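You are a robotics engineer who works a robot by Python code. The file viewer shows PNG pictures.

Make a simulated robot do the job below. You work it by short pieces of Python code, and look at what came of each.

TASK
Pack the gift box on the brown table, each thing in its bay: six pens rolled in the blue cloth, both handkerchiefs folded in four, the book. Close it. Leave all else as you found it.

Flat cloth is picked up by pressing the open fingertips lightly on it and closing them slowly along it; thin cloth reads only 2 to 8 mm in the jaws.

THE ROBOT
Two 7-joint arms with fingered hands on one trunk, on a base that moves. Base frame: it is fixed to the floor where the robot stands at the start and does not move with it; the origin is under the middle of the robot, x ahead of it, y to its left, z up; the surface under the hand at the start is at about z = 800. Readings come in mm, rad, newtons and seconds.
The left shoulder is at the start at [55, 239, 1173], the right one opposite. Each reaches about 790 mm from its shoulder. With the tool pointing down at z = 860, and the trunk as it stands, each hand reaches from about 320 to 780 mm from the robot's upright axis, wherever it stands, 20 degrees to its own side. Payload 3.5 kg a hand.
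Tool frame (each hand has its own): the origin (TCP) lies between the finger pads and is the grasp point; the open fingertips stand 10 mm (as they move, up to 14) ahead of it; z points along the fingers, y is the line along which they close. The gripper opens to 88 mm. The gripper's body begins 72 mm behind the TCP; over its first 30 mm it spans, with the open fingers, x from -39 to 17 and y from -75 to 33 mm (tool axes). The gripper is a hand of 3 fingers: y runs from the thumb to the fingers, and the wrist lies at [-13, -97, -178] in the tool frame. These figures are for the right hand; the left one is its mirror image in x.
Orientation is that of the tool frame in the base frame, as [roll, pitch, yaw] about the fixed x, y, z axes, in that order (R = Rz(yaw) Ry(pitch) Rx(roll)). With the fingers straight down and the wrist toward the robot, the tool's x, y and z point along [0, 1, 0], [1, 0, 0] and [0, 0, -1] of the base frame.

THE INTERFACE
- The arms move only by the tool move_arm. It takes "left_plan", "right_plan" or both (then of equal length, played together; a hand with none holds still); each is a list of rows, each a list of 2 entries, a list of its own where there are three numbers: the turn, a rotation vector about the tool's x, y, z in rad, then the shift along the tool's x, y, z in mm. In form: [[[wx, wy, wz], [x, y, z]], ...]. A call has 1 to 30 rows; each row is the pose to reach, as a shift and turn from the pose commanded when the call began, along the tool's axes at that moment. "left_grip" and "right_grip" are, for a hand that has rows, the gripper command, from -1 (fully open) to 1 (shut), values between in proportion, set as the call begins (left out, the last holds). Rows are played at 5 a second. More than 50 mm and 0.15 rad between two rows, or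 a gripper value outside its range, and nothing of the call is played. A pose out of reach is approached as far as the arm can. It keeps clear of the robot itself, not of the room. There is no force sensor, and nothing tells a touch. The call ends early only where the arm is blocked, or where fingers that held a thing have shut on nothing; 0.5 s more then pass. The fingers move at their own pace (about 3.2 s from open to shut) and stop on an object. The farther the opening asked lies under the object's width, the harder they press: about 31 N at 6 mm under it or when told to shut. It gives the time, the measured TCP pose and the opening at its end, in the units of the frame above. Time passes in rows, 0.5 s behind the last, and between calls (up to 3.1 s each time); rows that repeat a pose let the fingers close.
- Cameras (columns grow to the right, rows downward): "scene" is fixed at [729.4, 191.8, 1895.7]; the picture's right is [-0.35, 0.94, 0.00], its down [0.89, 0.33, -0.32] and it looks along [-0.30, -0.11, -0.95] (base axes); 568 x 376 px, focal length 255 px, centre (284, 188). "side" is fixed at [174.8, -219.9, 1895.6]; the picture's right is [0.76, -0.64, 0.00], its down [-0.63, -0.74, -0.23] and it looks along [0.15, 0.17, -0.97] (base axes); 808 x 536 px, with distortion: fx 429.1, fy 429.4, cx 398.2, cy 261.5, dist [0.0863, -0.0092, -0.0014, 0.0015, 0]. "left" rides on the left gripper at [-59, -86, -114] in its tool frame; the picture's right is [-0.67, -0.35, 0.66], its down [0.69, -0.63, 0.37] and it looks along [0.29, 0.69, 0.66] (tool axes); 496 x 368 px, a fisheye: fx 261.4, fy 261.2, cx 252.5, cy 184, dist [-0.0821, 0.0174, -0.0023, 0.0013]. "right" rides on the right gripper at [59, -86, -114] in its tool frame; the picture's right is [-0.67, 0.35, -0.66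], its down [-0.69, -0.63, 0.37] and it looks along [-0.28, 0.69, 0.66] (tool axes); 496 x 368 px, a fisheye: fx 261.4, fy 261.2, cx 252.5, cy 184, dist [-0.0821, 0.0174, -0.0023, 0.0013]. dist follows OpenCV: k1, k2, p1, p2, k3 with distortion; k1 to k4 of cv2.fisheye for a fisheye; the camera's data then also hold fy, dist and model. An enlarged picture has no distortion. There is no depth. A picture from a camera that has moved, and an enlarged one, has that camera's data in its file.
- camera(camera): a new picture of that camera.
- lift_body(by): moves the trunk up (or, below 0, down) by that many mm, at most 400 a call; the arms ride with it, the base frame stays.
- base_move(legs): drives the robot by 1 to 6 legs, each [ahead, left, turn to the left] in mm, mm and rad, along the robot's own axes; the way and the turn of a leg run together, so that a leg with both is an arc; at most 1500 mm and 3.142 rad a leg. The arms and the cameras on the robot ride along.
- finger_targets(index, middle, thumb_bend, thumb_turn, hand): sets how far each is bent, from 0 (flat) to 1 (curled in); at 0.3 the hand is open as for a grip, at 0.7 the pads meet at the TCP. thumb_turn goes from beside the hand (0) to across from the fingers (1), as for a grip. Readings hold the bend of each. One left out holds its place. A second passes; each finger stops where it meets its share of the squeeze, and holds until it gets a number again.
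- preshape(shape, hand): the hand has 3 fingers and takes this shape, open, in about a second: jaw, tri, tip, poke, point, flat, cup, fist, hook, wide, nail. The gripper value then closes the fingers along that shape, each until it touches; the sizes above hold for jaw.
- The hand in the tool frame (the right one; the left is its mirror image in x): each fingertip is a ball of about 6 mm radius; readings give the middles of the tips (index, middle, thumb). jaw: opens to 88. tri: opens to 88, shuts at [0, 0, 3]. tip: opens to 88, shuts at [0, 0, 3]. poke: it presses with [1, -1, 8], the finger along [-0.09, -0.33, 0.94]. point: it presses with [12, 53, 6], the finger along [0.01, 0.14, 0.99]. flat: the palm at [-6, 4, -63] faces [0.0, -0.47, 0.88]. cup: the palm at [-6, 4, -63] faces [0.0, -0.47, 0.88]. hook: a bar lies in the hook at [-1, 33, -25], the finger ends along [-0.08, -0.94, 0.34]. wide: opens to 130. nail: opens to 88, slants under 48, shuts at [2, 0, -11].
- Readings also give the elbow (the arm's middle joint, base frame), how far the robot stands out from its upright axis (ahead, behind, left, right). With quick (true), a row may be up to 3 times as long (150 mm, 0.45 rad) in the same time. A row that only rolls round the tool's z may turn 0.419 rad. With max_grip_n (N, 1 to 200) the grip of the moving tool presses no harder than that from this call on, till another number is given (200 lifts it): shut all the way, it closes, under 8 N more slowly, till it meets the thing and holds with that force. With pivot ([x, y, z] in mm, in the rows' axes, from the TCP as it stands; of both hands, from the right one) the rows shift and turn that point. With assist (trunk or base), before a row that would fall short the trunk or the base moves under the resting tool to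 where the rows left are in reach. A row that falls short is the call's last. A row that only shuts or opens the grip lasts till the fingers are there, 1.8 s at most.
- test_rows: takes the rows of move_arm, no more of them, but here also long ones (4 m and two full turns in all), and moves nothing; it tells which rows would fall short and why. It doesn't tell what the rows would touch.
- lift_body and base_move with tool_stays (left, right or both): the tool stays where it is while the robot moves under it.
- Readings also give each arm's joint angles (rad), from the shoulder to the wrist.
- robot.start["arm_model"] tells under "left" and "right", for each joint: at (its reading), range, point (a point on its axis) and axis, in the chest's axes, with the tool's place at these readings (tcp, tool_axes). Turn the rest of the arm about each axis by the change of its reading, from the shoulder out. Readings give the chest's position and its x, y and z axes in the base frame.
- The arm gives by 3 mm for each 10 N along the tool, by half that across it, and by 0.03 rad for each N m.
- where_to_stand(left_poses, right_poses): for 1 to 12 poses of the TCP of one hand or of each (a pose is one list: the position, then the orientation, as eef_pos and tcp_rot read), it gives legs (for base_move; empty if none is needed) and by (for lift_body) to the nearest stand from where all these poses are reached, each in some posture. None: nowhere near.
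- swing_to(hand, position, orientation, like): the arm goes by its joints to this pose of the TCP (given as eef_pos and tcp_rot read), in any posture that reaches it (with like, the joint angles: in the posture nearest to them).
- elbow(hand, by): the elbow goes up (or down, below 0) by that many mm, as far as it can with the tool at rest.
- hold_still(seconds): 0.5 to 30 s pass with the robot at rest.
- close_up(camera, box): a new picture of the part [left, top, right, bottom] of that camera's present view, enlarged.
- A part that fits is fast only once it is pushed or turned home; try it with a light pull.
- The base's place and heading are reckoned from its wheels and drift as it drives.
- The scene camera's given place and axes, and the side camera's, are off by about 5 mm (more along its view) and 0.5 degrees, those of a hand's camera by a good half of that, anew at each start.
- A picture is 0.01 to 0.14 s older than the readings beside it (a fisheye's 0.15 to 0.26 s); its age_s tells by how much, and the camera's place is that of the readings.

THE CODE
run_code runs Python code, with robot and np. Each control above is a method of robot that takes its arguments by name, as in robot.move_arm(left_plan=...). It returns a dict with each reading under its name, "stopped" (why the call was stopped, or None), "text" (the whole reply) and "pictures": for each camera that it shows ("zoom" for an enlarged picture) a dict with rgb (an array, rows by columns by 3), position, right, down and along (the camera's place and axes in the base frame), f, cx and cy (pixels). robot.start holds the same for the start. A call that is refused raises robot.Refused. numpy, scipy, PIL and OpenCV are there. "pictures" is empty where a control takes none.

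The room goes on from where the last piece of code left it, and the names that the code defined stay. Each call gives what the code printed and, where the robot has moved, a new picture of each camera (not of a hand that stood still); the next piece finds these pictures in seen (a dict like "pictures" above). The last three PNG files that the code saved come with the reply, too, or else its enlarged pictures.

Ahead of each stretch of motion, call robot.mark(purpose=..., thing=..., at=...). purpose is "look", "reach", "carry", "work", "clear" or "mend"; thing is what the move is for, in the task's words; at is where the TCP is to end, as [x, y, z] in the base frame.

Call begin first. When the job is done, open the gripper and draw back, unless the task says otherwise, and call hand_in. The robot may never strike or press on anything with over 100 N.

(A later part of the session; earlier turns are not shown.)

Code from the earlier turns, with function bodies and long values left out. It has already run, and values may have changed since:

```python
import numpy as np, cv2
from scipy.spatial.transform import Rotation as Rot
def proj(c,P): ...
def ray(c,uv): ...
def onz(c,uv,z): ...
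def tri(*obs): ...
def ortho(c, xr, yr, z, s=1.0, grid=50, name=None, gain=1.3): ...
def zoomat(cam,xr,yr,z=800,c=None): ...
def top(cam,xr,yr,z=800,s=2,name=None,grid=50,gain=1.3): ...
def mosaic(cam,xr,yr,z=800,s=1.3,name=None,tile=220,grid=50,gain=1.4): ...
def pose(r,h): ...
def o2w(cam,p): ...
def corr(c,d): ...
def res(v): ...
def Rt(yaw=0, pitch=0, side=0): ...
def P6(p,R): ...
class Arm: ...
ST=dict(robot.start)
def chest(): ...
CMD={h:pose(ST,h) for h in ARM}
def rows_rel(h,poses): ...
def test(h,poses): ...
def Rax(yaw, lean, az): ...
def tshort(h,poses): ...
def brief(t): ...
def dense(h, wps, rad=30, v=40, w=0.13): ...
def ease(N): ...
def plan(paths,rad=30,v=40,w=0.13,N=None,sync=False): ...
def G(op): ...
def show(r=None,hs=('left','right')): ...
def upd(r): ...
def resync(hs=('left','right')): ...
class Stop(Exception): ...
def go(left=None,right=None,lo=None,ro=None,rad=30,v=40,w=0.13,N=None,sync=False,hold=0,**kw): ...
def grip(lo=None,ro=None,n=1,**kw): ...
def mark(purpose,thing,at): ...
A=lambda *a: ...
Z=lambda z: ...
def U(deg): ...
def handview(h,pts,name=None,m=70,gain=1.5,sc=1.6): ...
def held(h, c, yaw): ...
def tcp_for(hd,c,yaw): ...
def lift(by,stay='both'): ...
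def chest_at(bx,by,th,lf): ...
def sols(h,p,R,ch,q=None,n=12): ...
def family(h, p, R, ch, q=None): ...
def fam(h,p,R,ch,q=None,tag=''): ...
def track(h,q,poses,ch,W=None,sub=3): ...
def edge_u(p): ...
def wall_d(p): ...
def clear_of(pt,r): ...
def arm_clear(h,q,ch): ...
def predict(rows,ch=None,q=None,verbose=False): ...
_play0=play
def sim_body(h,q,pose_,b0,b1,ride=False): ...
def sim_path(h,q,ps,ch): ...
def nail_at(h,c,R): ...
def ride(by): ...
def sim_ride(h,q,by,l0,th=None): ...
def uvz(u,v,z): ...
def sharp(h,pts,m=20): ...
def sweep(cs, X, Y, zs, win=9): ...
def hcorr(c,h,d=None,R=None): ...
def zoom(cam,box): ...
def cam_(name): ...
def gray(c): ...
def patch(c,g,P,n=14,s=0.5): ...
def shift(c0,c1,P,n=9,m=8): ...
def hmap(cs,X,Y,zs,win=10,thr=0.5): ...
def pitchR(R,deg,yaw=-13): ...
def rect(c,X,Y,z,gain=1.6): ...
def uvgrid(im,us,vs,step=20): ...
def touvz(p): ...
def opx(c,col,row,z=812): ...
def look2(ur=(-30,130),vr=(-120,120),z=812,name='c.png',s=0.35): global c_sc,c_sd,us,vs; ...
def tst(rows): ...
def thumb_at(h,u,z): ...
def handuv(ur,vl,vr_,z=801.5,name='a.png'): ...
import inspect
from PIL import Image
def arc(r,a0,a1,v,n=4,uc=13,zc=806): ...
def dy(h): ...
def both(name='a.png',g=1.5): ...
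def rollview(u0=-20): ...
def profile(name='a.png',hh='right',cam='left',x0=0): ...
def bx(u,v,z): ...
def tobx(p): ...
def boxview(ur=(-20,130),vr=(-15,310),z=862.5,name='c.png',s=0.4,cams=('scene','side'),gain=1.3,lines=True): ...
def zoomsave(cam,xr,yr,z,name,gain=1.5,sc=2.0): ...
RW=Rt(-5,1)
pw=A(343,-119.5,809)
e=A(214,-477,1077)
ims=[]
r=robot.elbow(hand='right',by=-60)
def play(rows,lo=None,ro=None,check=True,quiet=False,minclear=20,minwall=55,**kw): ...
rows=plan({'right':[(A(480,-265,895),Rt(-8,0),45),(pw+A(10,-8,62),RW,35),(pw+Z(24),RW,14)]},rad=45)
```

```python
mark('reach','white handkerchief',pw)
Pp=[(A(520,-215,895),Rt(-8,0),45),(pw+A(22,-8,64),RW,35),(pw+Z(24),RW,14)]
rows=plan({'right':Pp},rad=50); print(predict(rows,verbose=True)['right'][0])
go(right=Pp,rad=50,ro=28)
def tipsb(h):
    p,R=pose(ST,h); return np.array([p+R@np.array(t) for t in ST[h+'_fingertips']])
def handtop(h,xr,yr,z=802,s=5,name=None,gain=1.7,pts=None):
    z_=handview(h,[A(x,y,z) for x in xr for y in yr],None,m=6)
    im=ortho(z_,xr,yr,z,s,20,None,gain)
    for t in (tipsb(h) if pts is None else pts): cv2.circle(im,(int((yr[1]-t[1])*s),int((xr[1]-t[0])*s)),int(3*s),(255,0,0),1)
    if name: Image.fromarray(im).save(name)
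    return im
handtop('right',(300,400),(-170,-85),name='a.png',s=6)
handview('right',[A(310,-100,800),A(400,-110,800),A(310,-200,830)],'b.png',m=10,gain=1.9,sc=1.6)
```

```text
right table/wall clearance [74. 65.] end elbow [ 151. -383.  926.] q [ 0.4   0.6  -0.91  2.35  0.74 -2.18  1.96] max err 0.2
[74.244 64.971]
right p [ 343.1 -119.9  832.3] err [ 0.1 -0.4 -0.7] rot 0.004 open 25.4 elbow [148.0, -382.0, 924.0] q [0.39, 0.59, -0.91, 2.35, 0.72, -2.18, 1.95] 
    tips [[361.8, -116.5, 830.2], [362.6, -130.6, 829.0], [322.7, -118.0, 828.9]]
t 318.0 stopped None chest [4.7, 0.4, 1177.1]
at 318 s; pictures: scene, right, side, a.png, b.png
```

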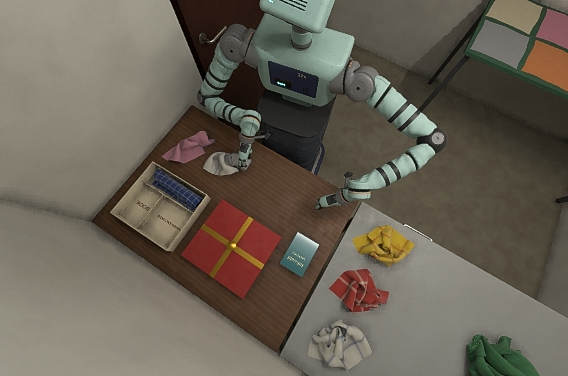

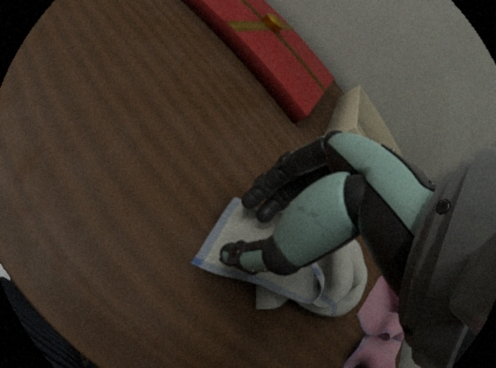

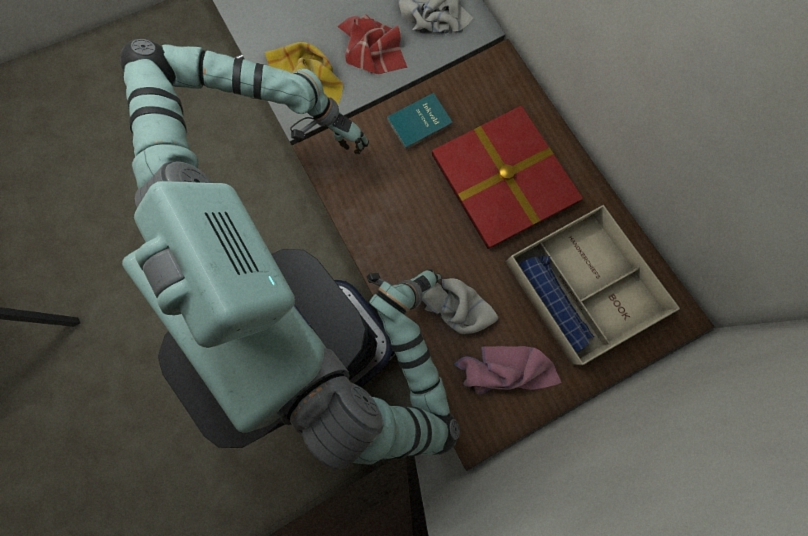

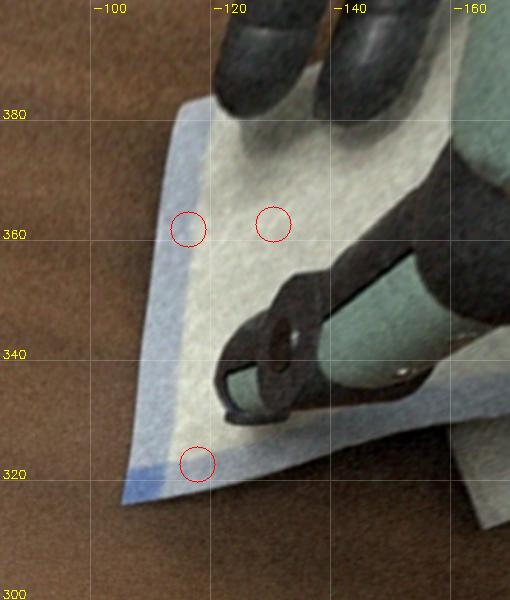

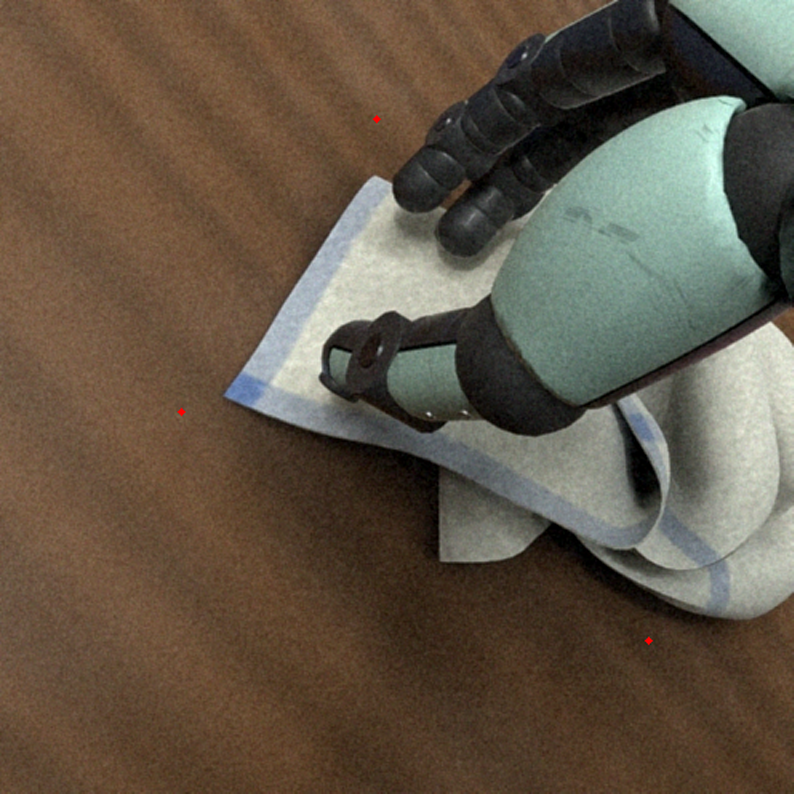

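```python
go(right=[(A(346,-120,808.8),Rt(-5,1),8)],ro=30,hold=1)
print(tipsb('right').round(1))
go(right=[(A(354,-120.7,808.8),None,1.5)],ro=0,N=6,hold=7,max_grip_n=6)
print(dy('right'))
handview('right',[A(335,-105,803),A(375,-130,815)],'b.png',m=14,gain=1.7,sc=1.3)
handview('left',[A(335,-105,803),A(375,-130,830)],'a.png',m=8,gain=1.7,sc=1.3)
```

```text
right p [ 345.8 -119.4  810.6] err [-0.2  0.6  1.8] rot 0.003 open 29.2 elbow [147.0, -388.0, 927.0] q [0.39, 0.61, -0.96, 2.29, 0.64, -2.06, 1.93] 
    tips [[366.7, -116.7, 807.6], [366.1, -130.0, 807.4], [325.4, -117.5, 807.2]]
t 319.4 stopped None chest [4.2, 0.6, 1177.3]
[[ 366.7 -116.7  807.6]
 [ 366.1 -130.   807.4]
 [ 325.4 -117.5  807.2]]
right p [ 353.6 -120.4  810.8] err [-0.4  0.3  2. ] rot 0.004 open 0.0 elbow [152.0, -388.0, 929.0] q [0.41, 0.62, -0.95, 2.27, 0.65, -2.04, 1.92] 
    tips [[355.7, -115.0, 808.4], [354.0, -130.7, 807.9], [347.4, -120.2, 808.3]]
t 324.0 stopped None chest [4.1, 0.7, 1177.2]
(np.float64(7.6), np.float64(15.8))
at 324 s; pictures: scene, right, side, b.png, a.png
```

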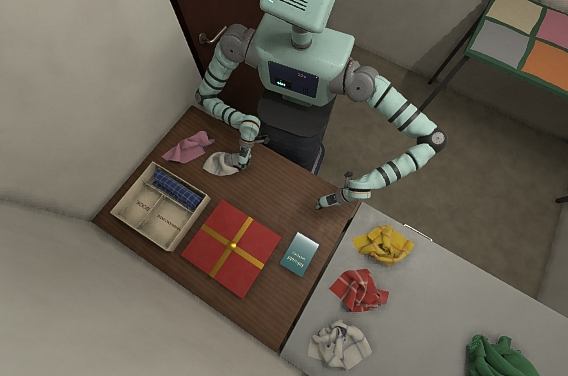

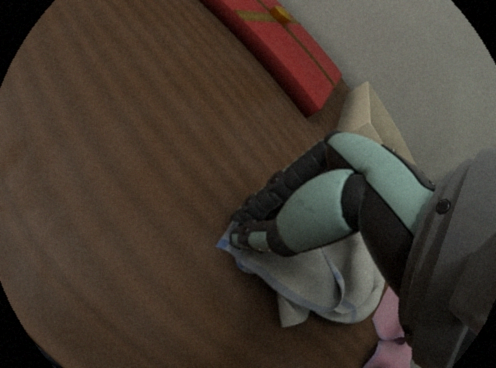

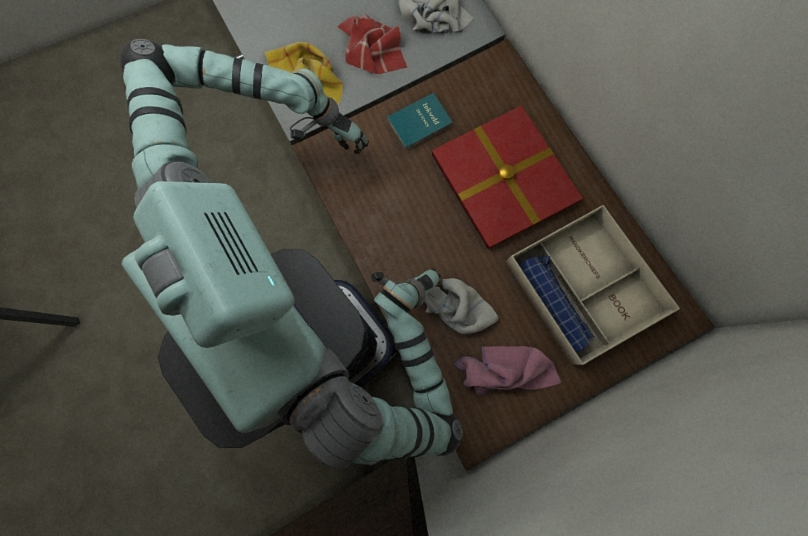

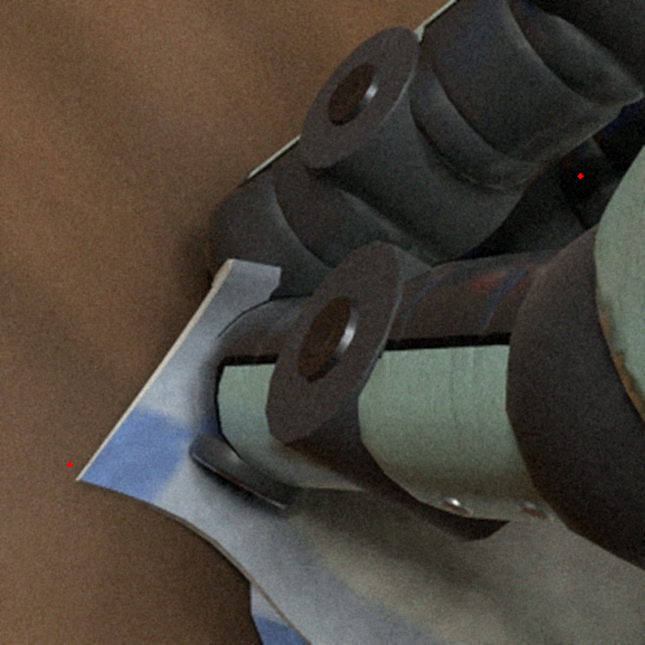

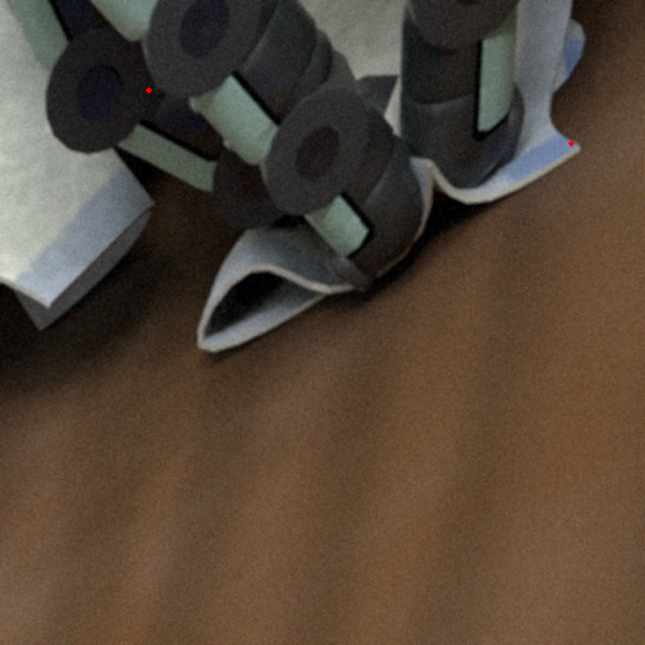

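```python
Pp=[(A(368,-112,850),Rt(8,2),16),(A(420,-65,960),Rt(55,8),35),(A(450,0,1180),Rt(80,20),38)]
rows=plan({'right':Pp},rad=40); print(len(rows['right']),tst(rows)); predict(rows,verbose=True)
mark('work','white handkerchief',A(450,0,1180))
go(right=Pp,rad=40)
print(dy('right'))
def hang(c0=A(450,0,1000),cams=('scene','side','left'),name='a.png',zr=(800,1190),r=110,gain=1.5):
    global ZC
    ZC={}; ims=[]
    pts=[c0*A(1,1,0)+A(a,b,z) for a in(-r,r) for b in(-r,r) for z in zr]
    for cn in cams:
        c=cam_(cn); uv=proj(c,np.array(pts)); H,W=c['rgb'].shape[:2]
        z=zoom(cn,[max(0,uv[:,0].min()),max(0,uv[:,1].min()),min(W,uv[:,0].max()),min(H,uv[:,1].max())]); ZC[cn]=z
        im=np.clip(z['rgb']*float(gain),0,255).astype(np.uint8); s=700/im.shape[0]; z['s']=s
        ims.append(cv2.resize(im,None,fx=s,fy=s,interpolation=cv2.INTER_CUBIC)[:700])
    for im,n in zip(ims,('a.png','b.png','c.png')): Image.fromarray(im).save(n)
hang()
```

```text
17 OK
right table/wall clearance [82. 86.] end elbow [ 330. -372. 1163.] q [ 1.37  0.8  -0.61  1.82  2.11 -1.35  0.23] max err 0.4
right p [ 449.1    1.2 1180.1] err [-0.9  1.2  0.1] rot 0.004 open 0.0 elbow [329.0, -375.0, 1168.0] q [1.38, 0.81, -0.64, 1.83, 2.11, -1.32, 0.23] 
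    tips [[444.3, 3.4, 1177.3], [458.1, 2.9, 1177.3], [448.5, -3.8, 1175.7]]
t 328.0 stopped None chest [5.0, 0.4, 1177.5]
(np.float64(7.4), np.float64(13.7))
at 329 s; pictures: scene, right, side, a.png, b.png, c.png
```

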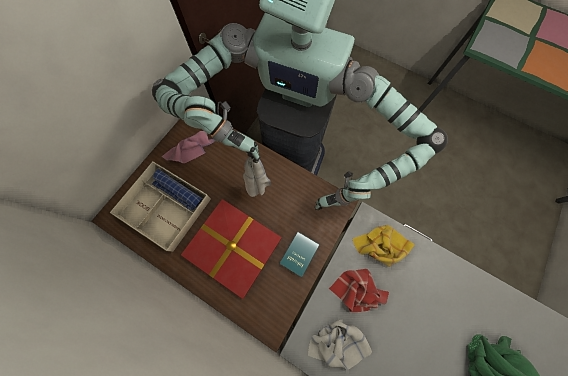

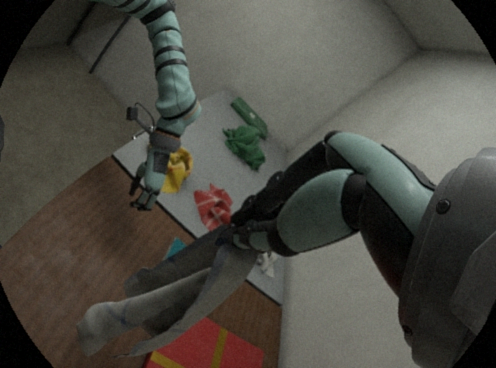

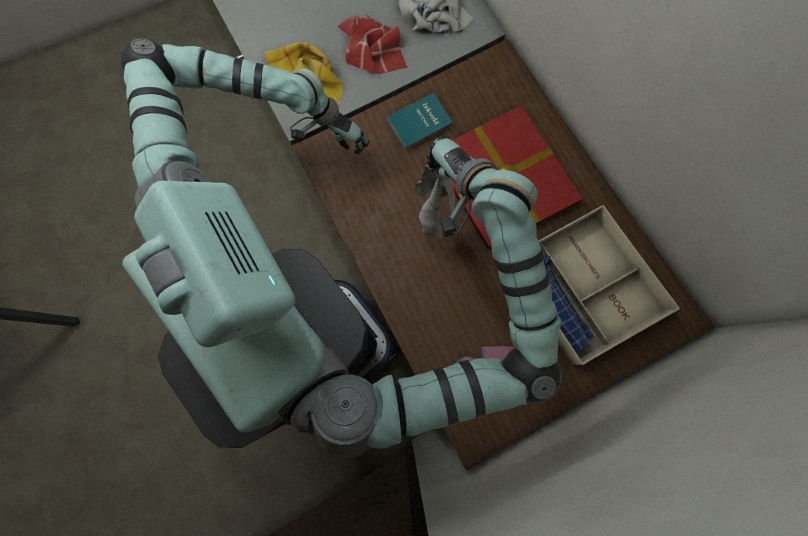

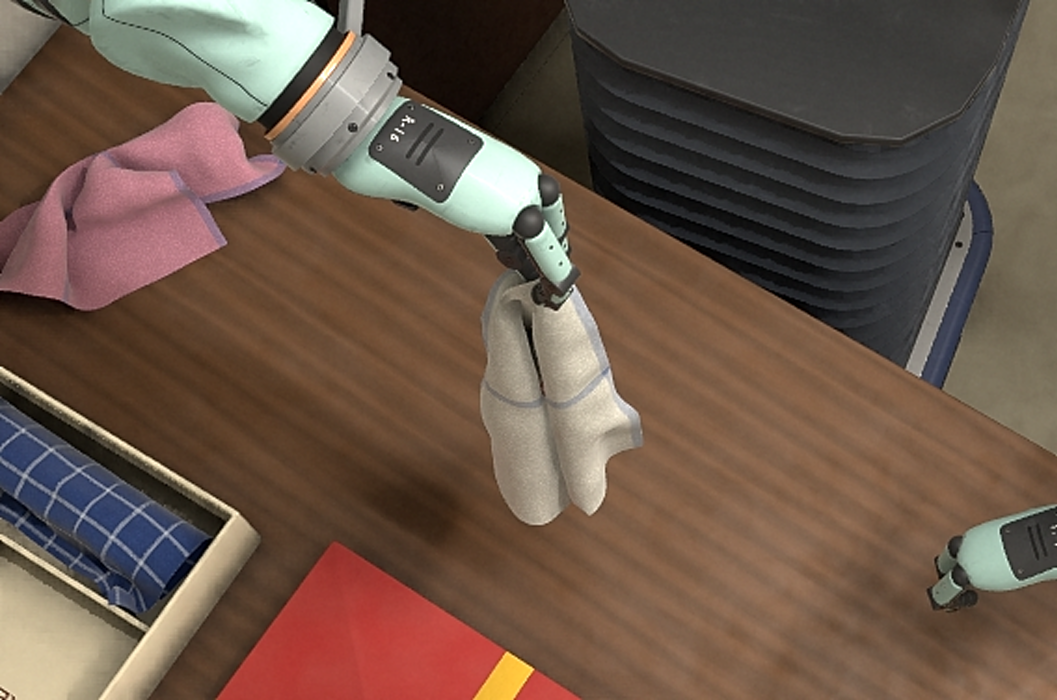

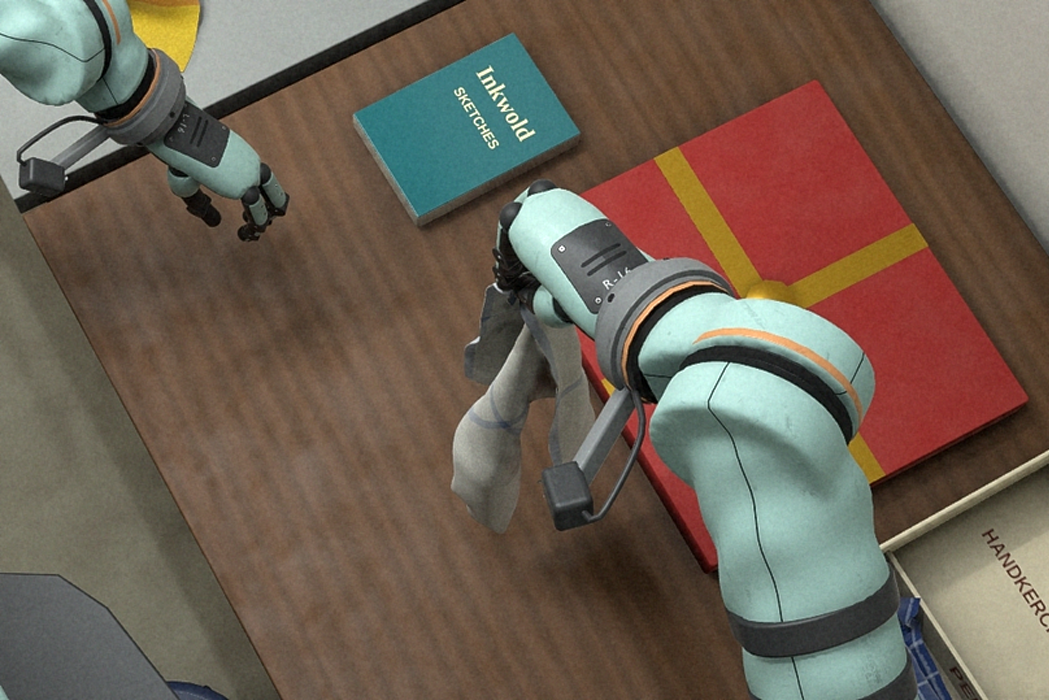

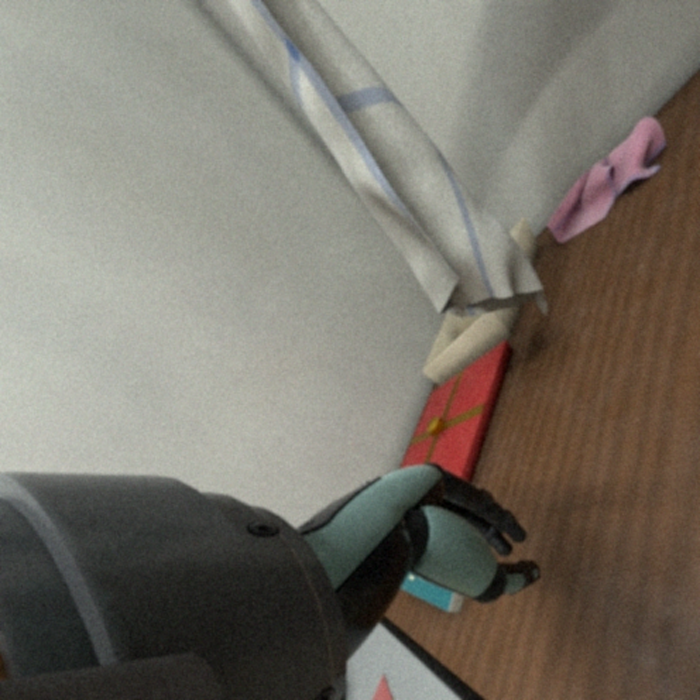

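```python
def pix(cn,x,y): z=ZC[cn]; return (z,np.array([x,y])/z['s'])
print(tri(pix('scene',641,445),pix('side',466,374),pix('left',445,312)))
def near(P,r=55,cams=('scene','side','left'),gain=1.6,size=620,marks=()):
    global ZC
    ZC={}; ims=[]
    for cn in cams:
        c=cam_(cn); uv=proj(c,P); H,W=c['rgb'].shape[:2]
        pts=np.array([P+r*A(*d) for d in [(1,0,0),(-1,0,0),(0,1,0),(0,-1,0),(0,0,1),(0,0,-1)]]); q=proj(c,pts); w=np.abs(q-uv).max()
        z=zoom(cn,[max(0,uv[0]-w),max(0,uv[1]-w),min(W,uv[0]+w),min(H,uv[1]+w)]); ZC[cn]=z
        im=np.clip(z['rgb']*float(gain),0,255).astype(np.uint8); s=size/im.shape[0]; z['s']=s
        im=cv2.resize(im,None,fx=s,fy=s,interpolation=cv2.INTER_CUBIC)
        for m in marks:
            q=proj(z,m)*s; cv2.circle(im,(int(q[0]),int(q[1])),4,(255,0,0),1)
        ims.append(im)
    for im,n in zip(ims,('a.png','b.png','c.png')): Image.fromarray(im).save(n)
near(A(430,50,950),70)
```

```text
(array([461.2,  45.2, 956.8]), [15.6, 4.0, 16.6])
at 332 s; pictures: a.png, b.png, c.png
```

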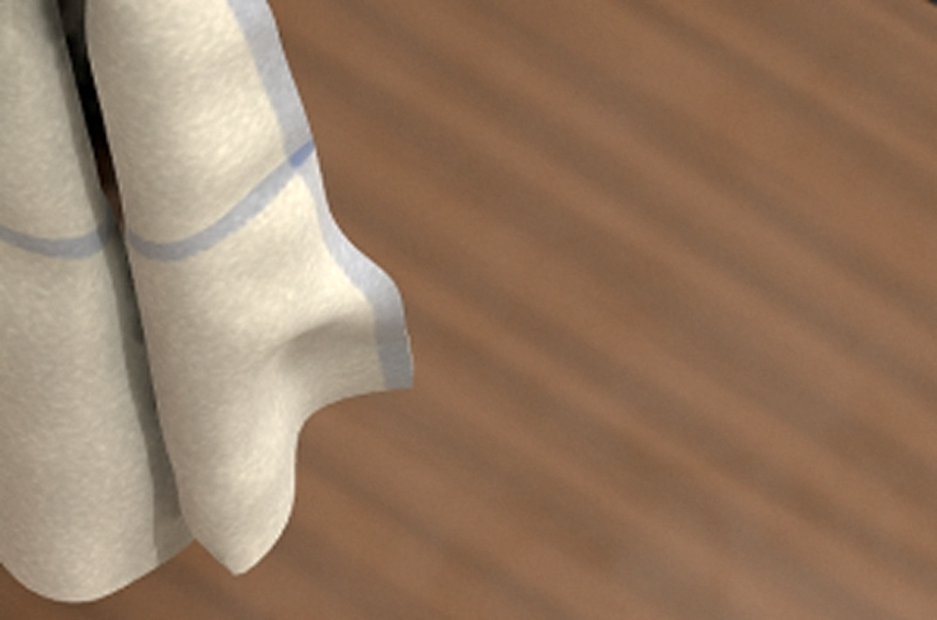

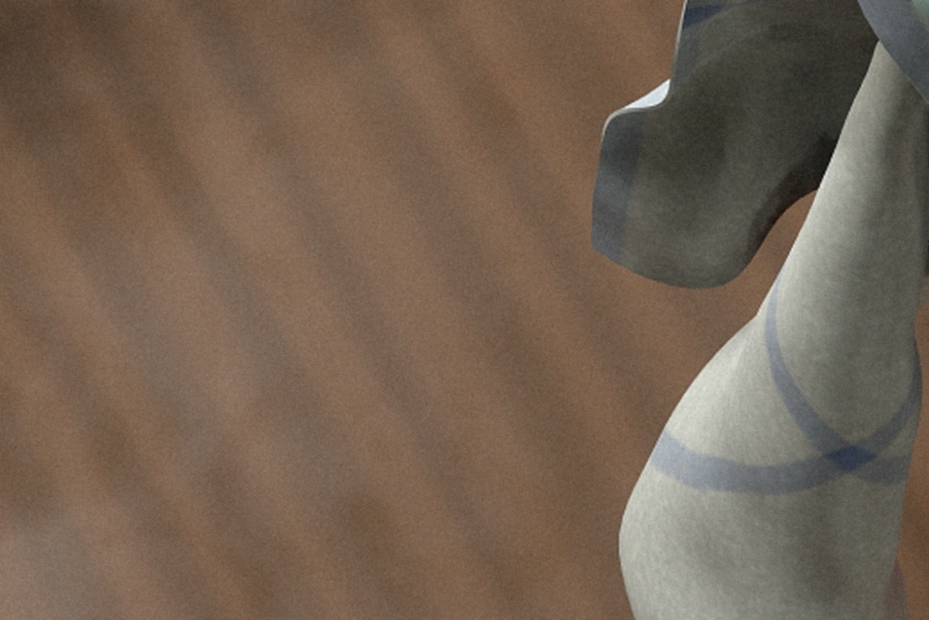

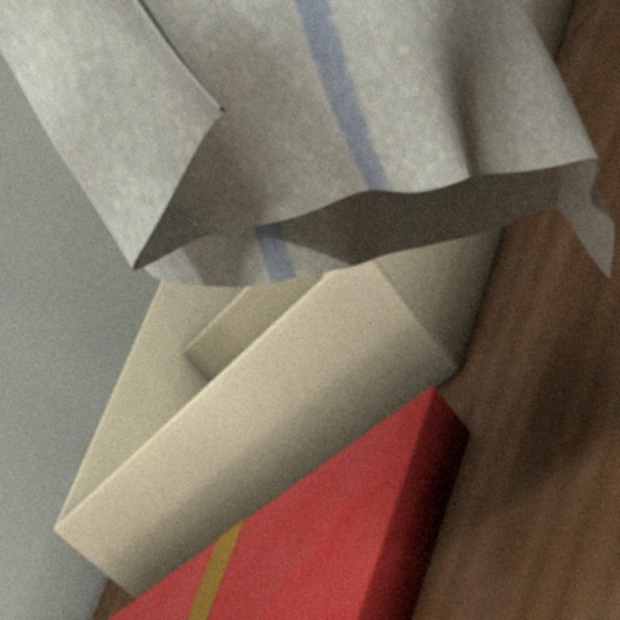

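```python
Pc=tri(pix('scene',413,387),pix('side',593,246),pix('left',222,111)); print('corner',Pc)
print('corner 2cam',tri(pix('scene',413,387),pix('side',593,246)))
print('tip',tri(pix('scene',238,574),pix('left',134,268)))
def curve3(ca,pa,cb,pb_list):
    # for a pixel in view a, find the best match along a polyline in view b
    best=None
    pl=np.array(pb_list,float); 
    for i in range(len(pl)-1):
        for t in np.linspace(0,1,25):
            q=pl[i]*(1-t)+pl[i+1]*t; P,e=tri(pix(ca,*pa),pix(cb,*q))
            if best is None or max(e)<best[1]: best=(P,max(e),q)
    return best
hem_side=[(593,246),(596,190),(603,130),(612,113),(655,103),(669,80),(685,0)]
for p in [(410,345),(402,295),(380,265),(340,230),(313,145)]: print('hem',p,curve3('scene',p,'side',hem_side))
bot_side=[(593,246),(640,272),(690,287),(730,284),(750,262),(780,212),(818,188)]
for p in [(380,390),(330,402),(303,425),(295,480),(275,545)]: print('bot',p,curve3('scene',p,'side',bot_side))
```

```text
corner (array([450.7,  43.9, 958.4]), [0.4, 1.1, 0.8])
corner 2cam (array([451.1,  43.9, 960.3]), [0.3, 0.3])
tip (array([498.2,  23.8, 950.2]), [0.3, 0.3])
hem (410, 345) (array([452.5,  45.5, 992.5]), 0.0, array([599.5, 160. ]))
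hem (402, 295) (array([ 449.9,   43.4, 1013. ]), 0.3, array([603., 130.]))
hem (380, 265) (array([ 442.5,   35.6, 1003.7]), 0.0, array([594.75 , 213.333]))
hem (340, 230) (array([ 451. ,   32.8, 1042.1]), 0.0, array([656.75 , 100.125]))
hem (313, 145) (array([ 444.9,   26.3, 1065.8]), 0.0, array([662. ,  91.5]))
bot (380, 390) (array([453.7,  38. , 959.5]), 0.1, array([624.333, 263.333]))
bot (330, 402) (array([459.3,  29.1, 957.9]), 0.1, array([681.667, 284.5  ]))
bot (303, 425) (array([465.4,  25.3, 955.7]), 0.0, array([723.333, 284.5  ]))
bot (295, 480) (array([475.8,  27.6, 951.6]), 0.0, array([758.75 , 247.417]))
bot (275, 545) (array([490.6,  29.1, 952.6]), 0.0, array([818., 188.]))
at 332 s; pictures: none, as the robot has not moved
```

```python
C=A(450.8,43.9,959); e2=U(-61); n=U(29); e1=A(0,0,1)
def Rzy(z,y):
    z=z/np.linalg.norm(z); y=y-z*(y@z); y/=np.linalg.norm(y); return np.stack([np.cross(y,z),y,z],1)
for sl in(0,15):
    zz=e2*np.cos(np.radians(sl))-e1*np.sin(np.radians(sl))
    Rg=Rzy(zz,n); pg=C+10*e2+15*e1
    Pl=[(pg-130*zz+A(10,10,-10),Rot.from_matrix([CMD['left'][1],Rg]).mean([.35,.65]).as_matrix(),30),(pg-50*zz,Rg,25),(pg,Rg,12)]
    rows=plan({'left':Pl},rad=30,w=0.145); print(sl,len(rows['left']),tst(rows)); predict(rows,verbose=True)
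print(CMD['left'])
```

```text
0 20 OK
left table/wall clearance [107. 661.] end elbow [168. 406. 945.] q [ 0.43  0.7  -0.93  2.17  2.12  0.94 -0.44] max err 0.4
15 19 OK
left table/wall clearance [120. 659.] end elbow [ 73. 279. 872.] q [ 0.1   0.17 -0.44  2.25  0.18 -0.96  1.88] max err 0.3
(array([429.242, 264.96 , 880.   ]), array([[ 0.819,  0.574,  0.   ],
       [ 0.574, -0.819,  0.   ],
       [ 0.   ,  0.   , -1.   ]]))
at 332 s; pictures: scene, side
```

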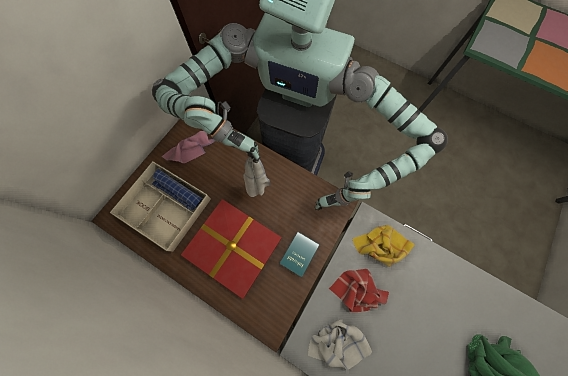

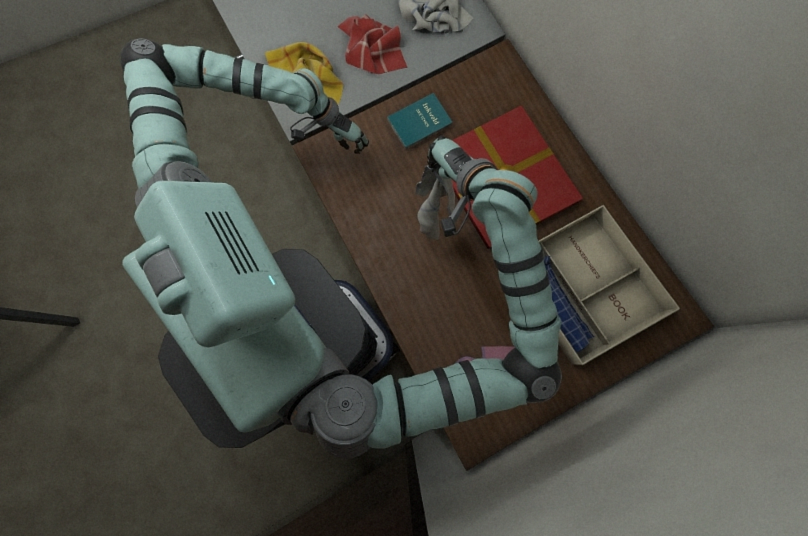

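```python
sl=8
zz=e2*np.cos(np.radians(sl))-e1*np.sin(np.radians(sl))
Rg=Rzy(zz,n); pg=C+10*e2+15*e1
Pl=[(A(420,205,925),Rt(-2,0,-35),30),(pg-75*zz,Rg,25),(pg-35*zz,Rg,16)]
rows=plan({'left':Pl},rad=30,w=0.145); print(len(rows['left']),tst(rows)); predict(rows,verbose=True)
RLh=Rt(-8,0,-12)
rows=plan({'left':Pl+[(pg,Rg,30),(A(450,150,1020),Rt(10,0,-45),45),(A(440,190,1090),RLh,45)]},rad=30,w=0.149); print(len(rows['left']),tst(rows) if len(rows['left'])<31 else ''); predict(rows,verbose=True);
```

```text
19 OK
left table/wall clearance [124. 688.] end elbow [ 47. 319. 879.] q [ 0.02  0.31 -0.42  2.3   0.13 -0.74  1.97] max err 0.3
28 OK
left table/wall clearance [115. 669.] end elbow [ 228.  491. 1158.] q [ 0.98  1.28 -0.44  2.27  1.8  -1.71  1.6 ] max err 0.4
at 332 s; pictures: scene, side
```

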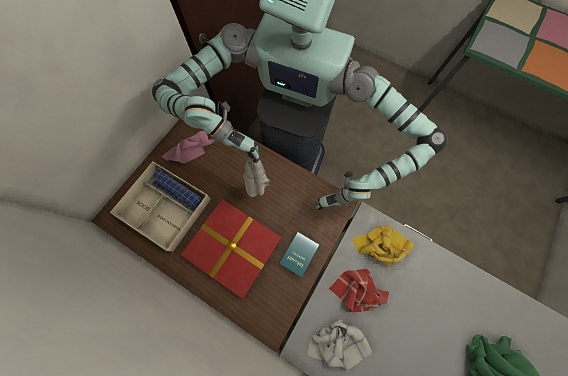

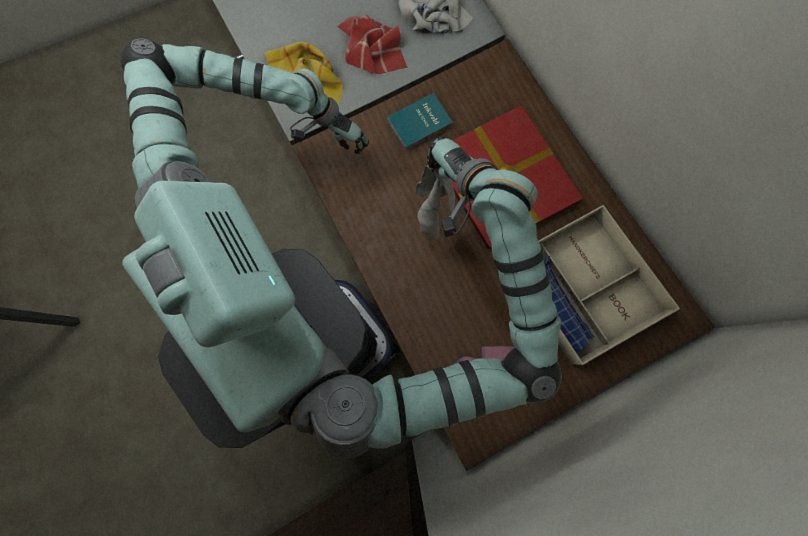

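```python
mark('reach','white handkerchief',pg)
go(left=Pl,rad=30,w=0.145,lo=28)
near(C+A(0,0,10),45,marks=[pg,C])
print(tipsb('left').round(1))
```

```text
left p [438.4  64.8 978.6] err [-0.4 -0.7 -0.3] rot 0.005 open 29.6 elbow [44.0, 318.0, 879.0] q [0.01, 0.3, -0.42, 2.3, 0.13, -0.74, 1.96] 
    tips [[458.2, 70.7, 983.9], [455.7, 72.4, 967.7], [422.0, 53.7, 977.5]]
t 336.4 stopped None chest [4.9, -0.0, 1177.2]
[[458.2  70.7 983.9]
 [455.7  72.4 967.7]
 [422.   53.7 977.5]]
at 336 s; pictures: scene, left, side, a.png, b.png, c.png
```

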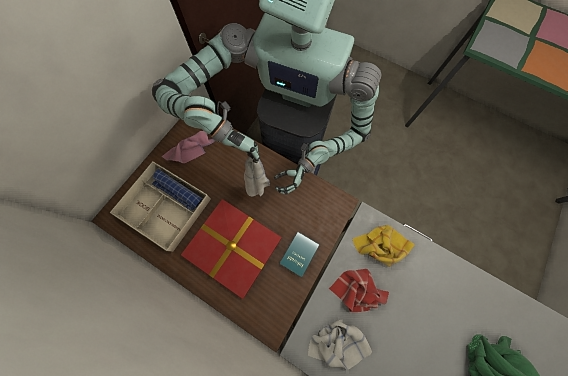

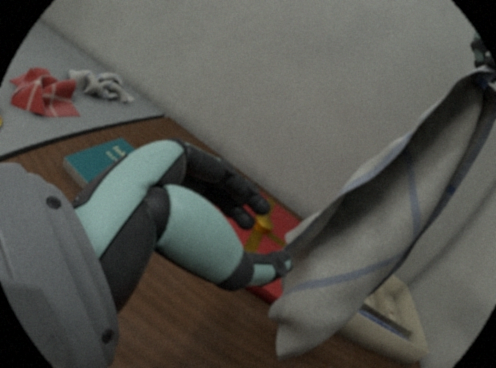

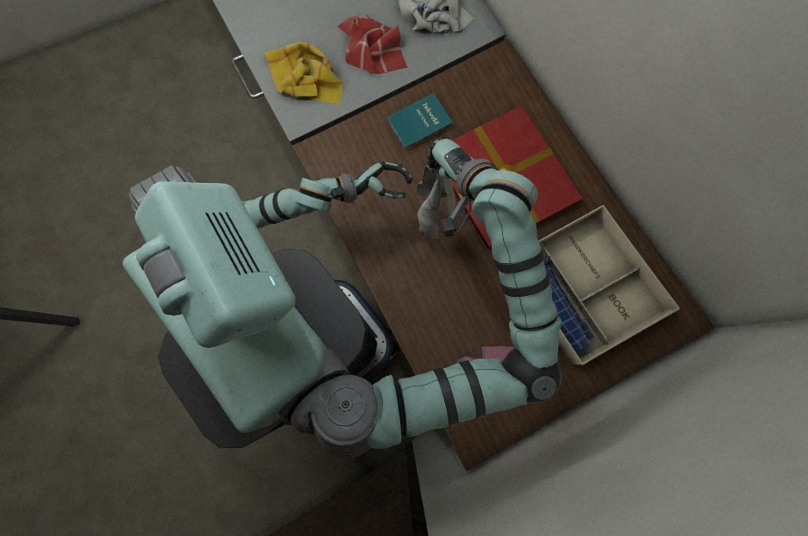

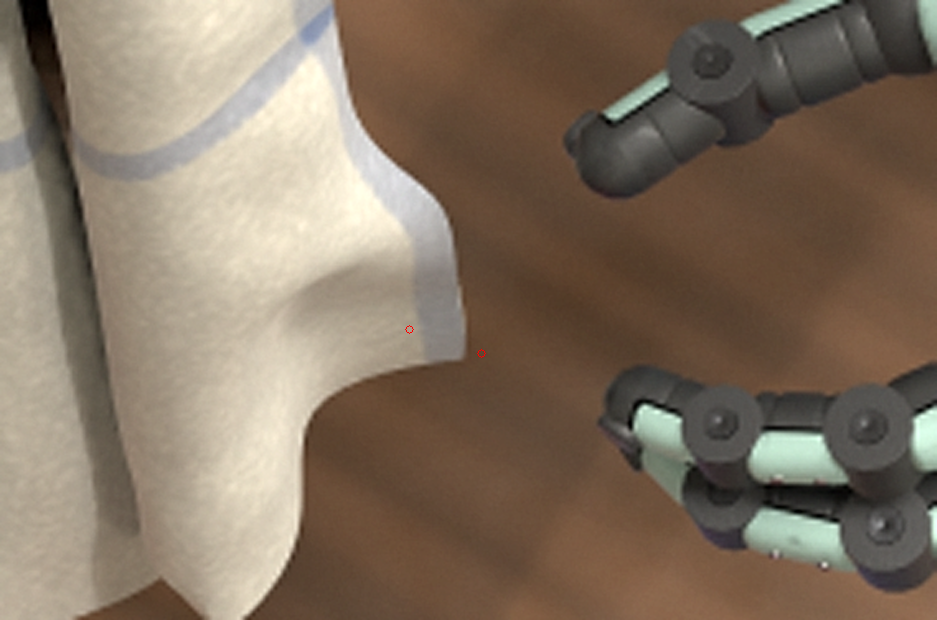

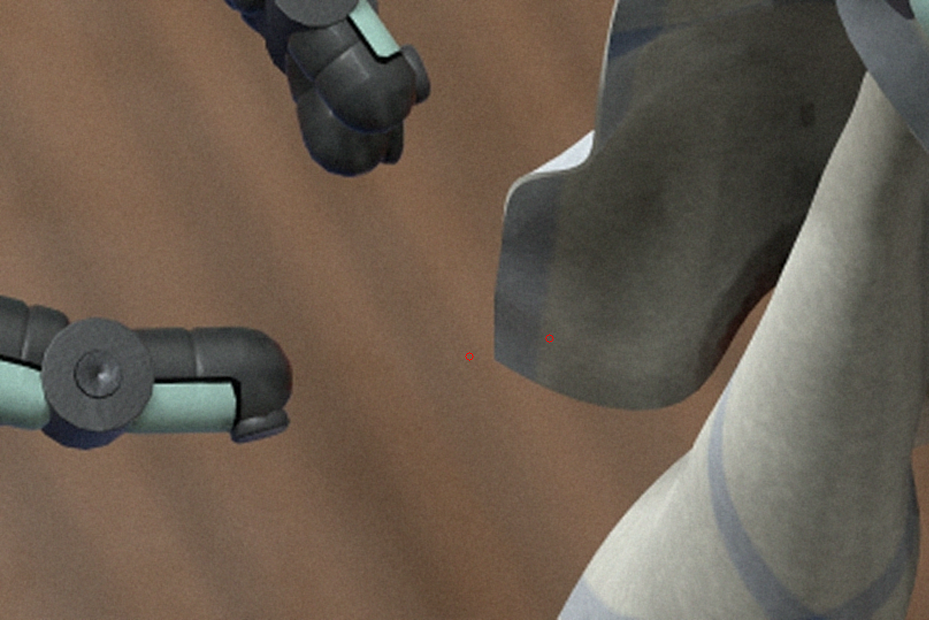

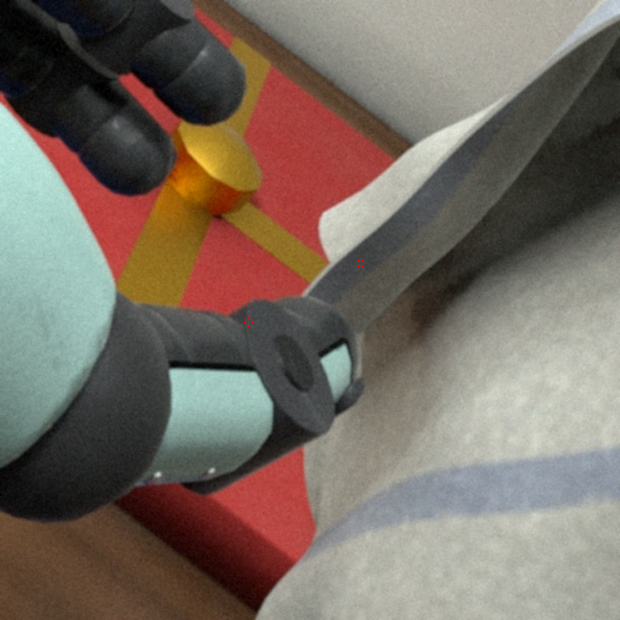

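```python
C2,e=tri(pix('scene',465,358),pix('side',496,359)); print(C2,e)
pg=C2+9*e2+14*e1
go(left=[(pg,Rg,10)],hold=1,quiet=True)
grip(lo=0,n=7,max_grip_n=6)
print(dy('left'))
near(C2+A(0,0,10),40)
```

```text
[452.7  41.6 959.7] [0.4, 0.4]
left p [456.4  32.7 973.7] err [-0.7 -1.   0. ] rot 0.005 open 0.0 elbow [63.0, 285.0, 872.0] q [0.07, 0.2, -0.46, 2.21, 0.07, -0.74, 1.94] 
    tips [[460.5, 30.4, 977.5], [457.1, 30.0, 964.3], [453.4, 26.4, 972.2]]
t 341.8 stopped None chest [4.9, -0.1, 1177.2]
(np.float64(6.6), np.float64(13.2))
at 342 s; pictures: scene, left, side, a.png, b.png, c.png
```

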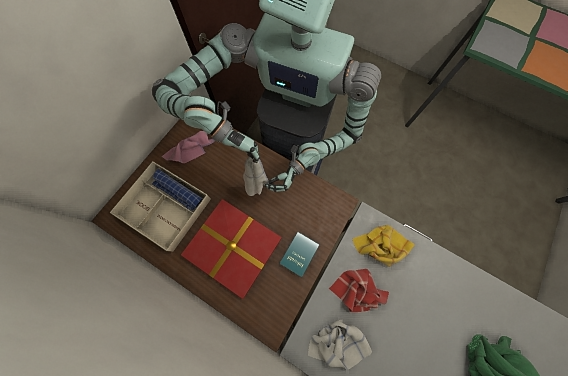

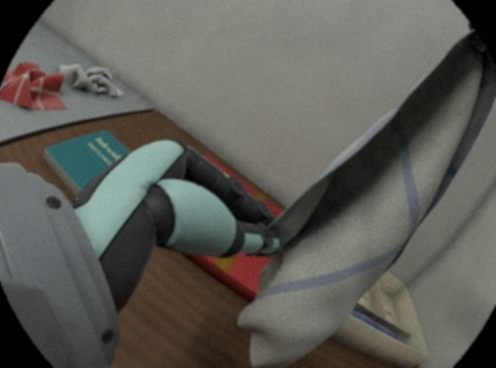

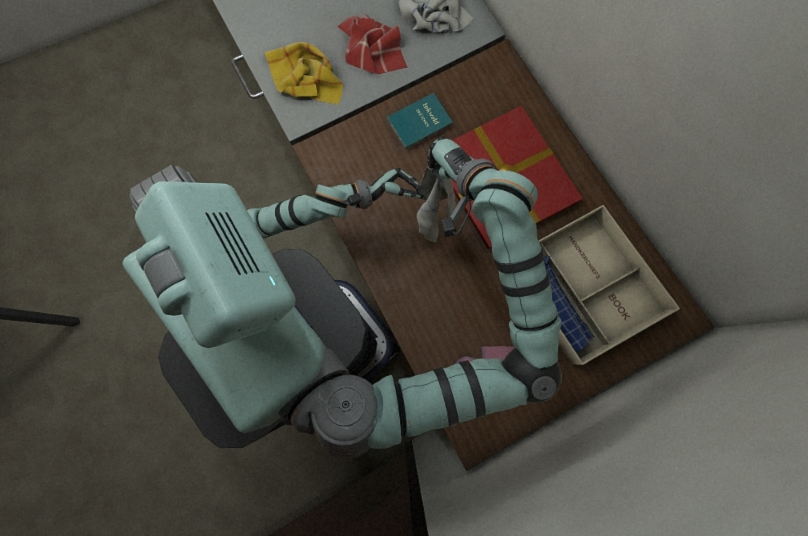

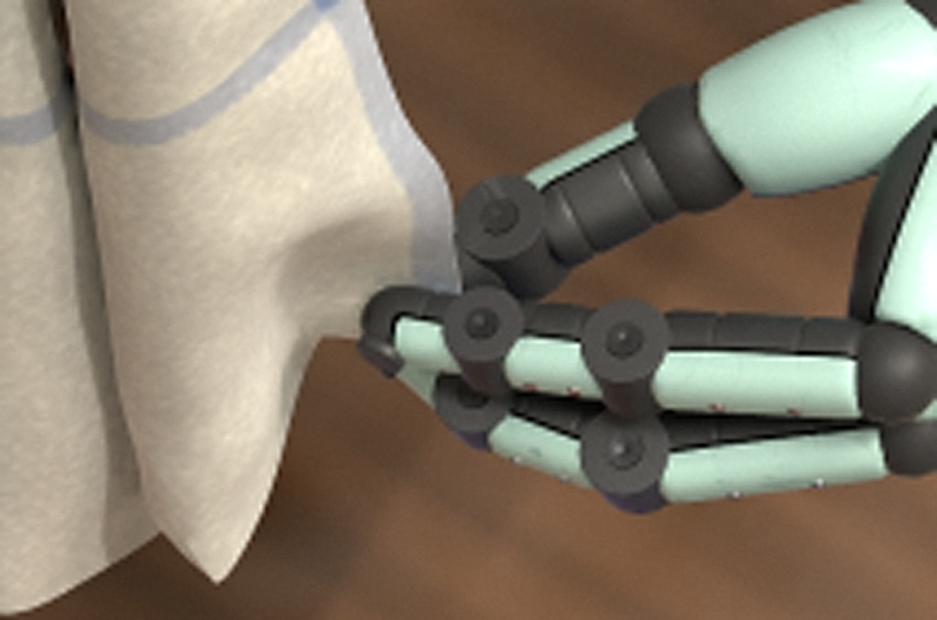

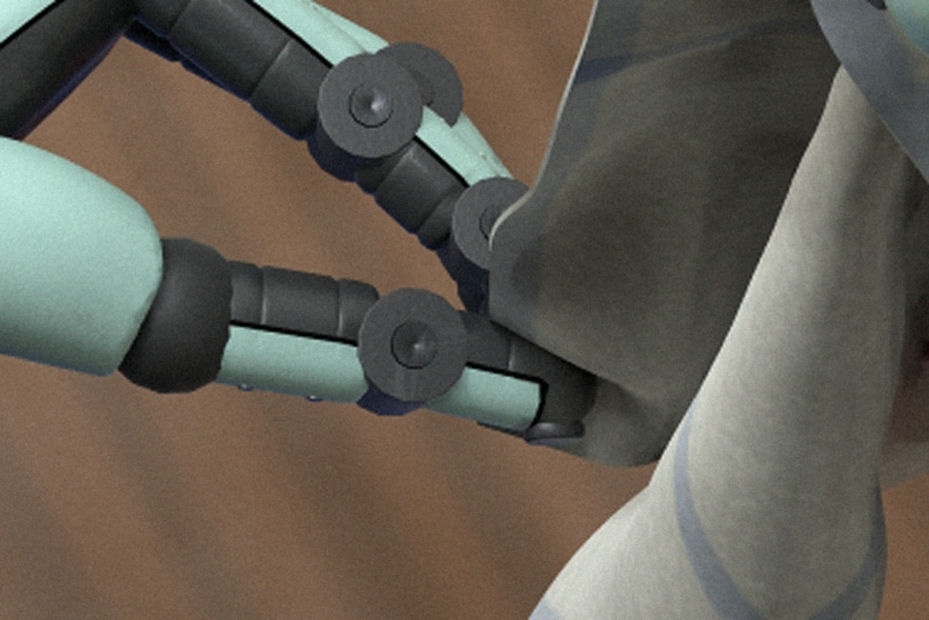

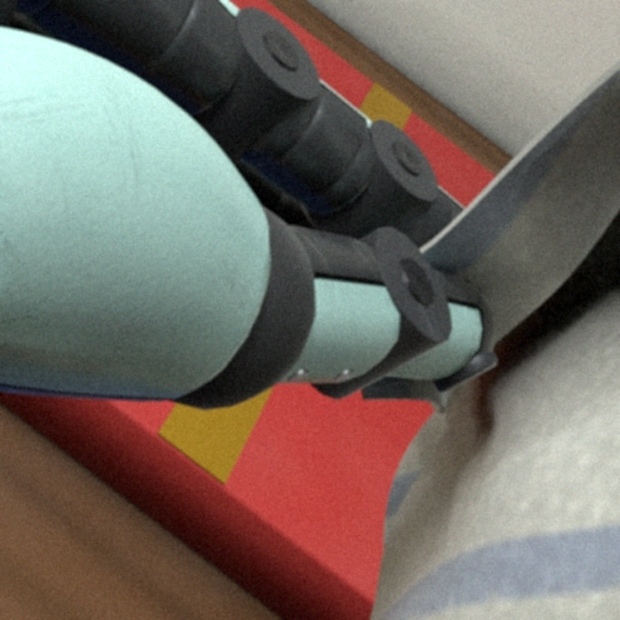

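```python
O_=A(430,70,0); YW=-8; u_=U(YW); v_=U(YW+90)
print(uvz(10,20,800),touvz(uvz(10,20,800)))
from scipy.spatial.transform import Slerp
def slerp(Ra,Rb,t): return Slerp([0,1],Rot.from_matrix([Ra,Rb]))(t).as_matrix()
pl0,Rl0=CMD['left']; pr0,Rr0=CMD['right']
d0=pl0-pr0; m0=(pl0+pr0)/2; d1=v_*200; m1=uvz(5,0,1095)
RLh=Rt(YW,0,-15); RRh=Rt(YW+90,10)
L=[];Rr=[]
for t in np.linspace(0,1,5)[1:]:
    ax=np.cross(d0,d1); ang=np.arccos(d0@d1/np.linalg.norm(d0)/np.linalg.norm(d1))
    d=Rot.from_rotvec(ax/np.linalg.norm(ax)*ang*t).apply(d0); d=d/np.linalg.norm(d)*(np.linalg.norm(d0)*(1-t)+199*t-12*np.sin(np.pi*t))
    m=m0*(1-t)+m1*t
    L.append((m+d/2,slerp(Rl0,RLh,t),22)); Rr.append((m-d/2,slerp(Rr0,RRh,t),22))
rows=plan({'left':L,'right':Rr},sync=True); print(len(rows['left']),tst(rows)); predict(rows,verbose=True)
print([round(np.linalg.norm(a[0]-b[0])) for a,b in zip(rows['left'],rows['right'])])
```

```text
[442.686  88.414 800.   ] [ 10.  20. 800.]
12 OK
left table/wall clearance [118. 671.] end elbow [ 247.  476. 1148.] q [ 1.02  1.2  -0.46  2.24  1.79 -1.74  1.65] max err 0.2
right table/wall clearance [289. 130.] end elbow [ 312. -400. 1142.] q [ 1.26  0.88 -0.72  1.97  2.07 -1.37  0.23] max err 0.1
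[206, 201, 197, 194, 191, 190, 190, 190, 191, 193, 196, 199]
at 342 s; pictures: scene, side
```

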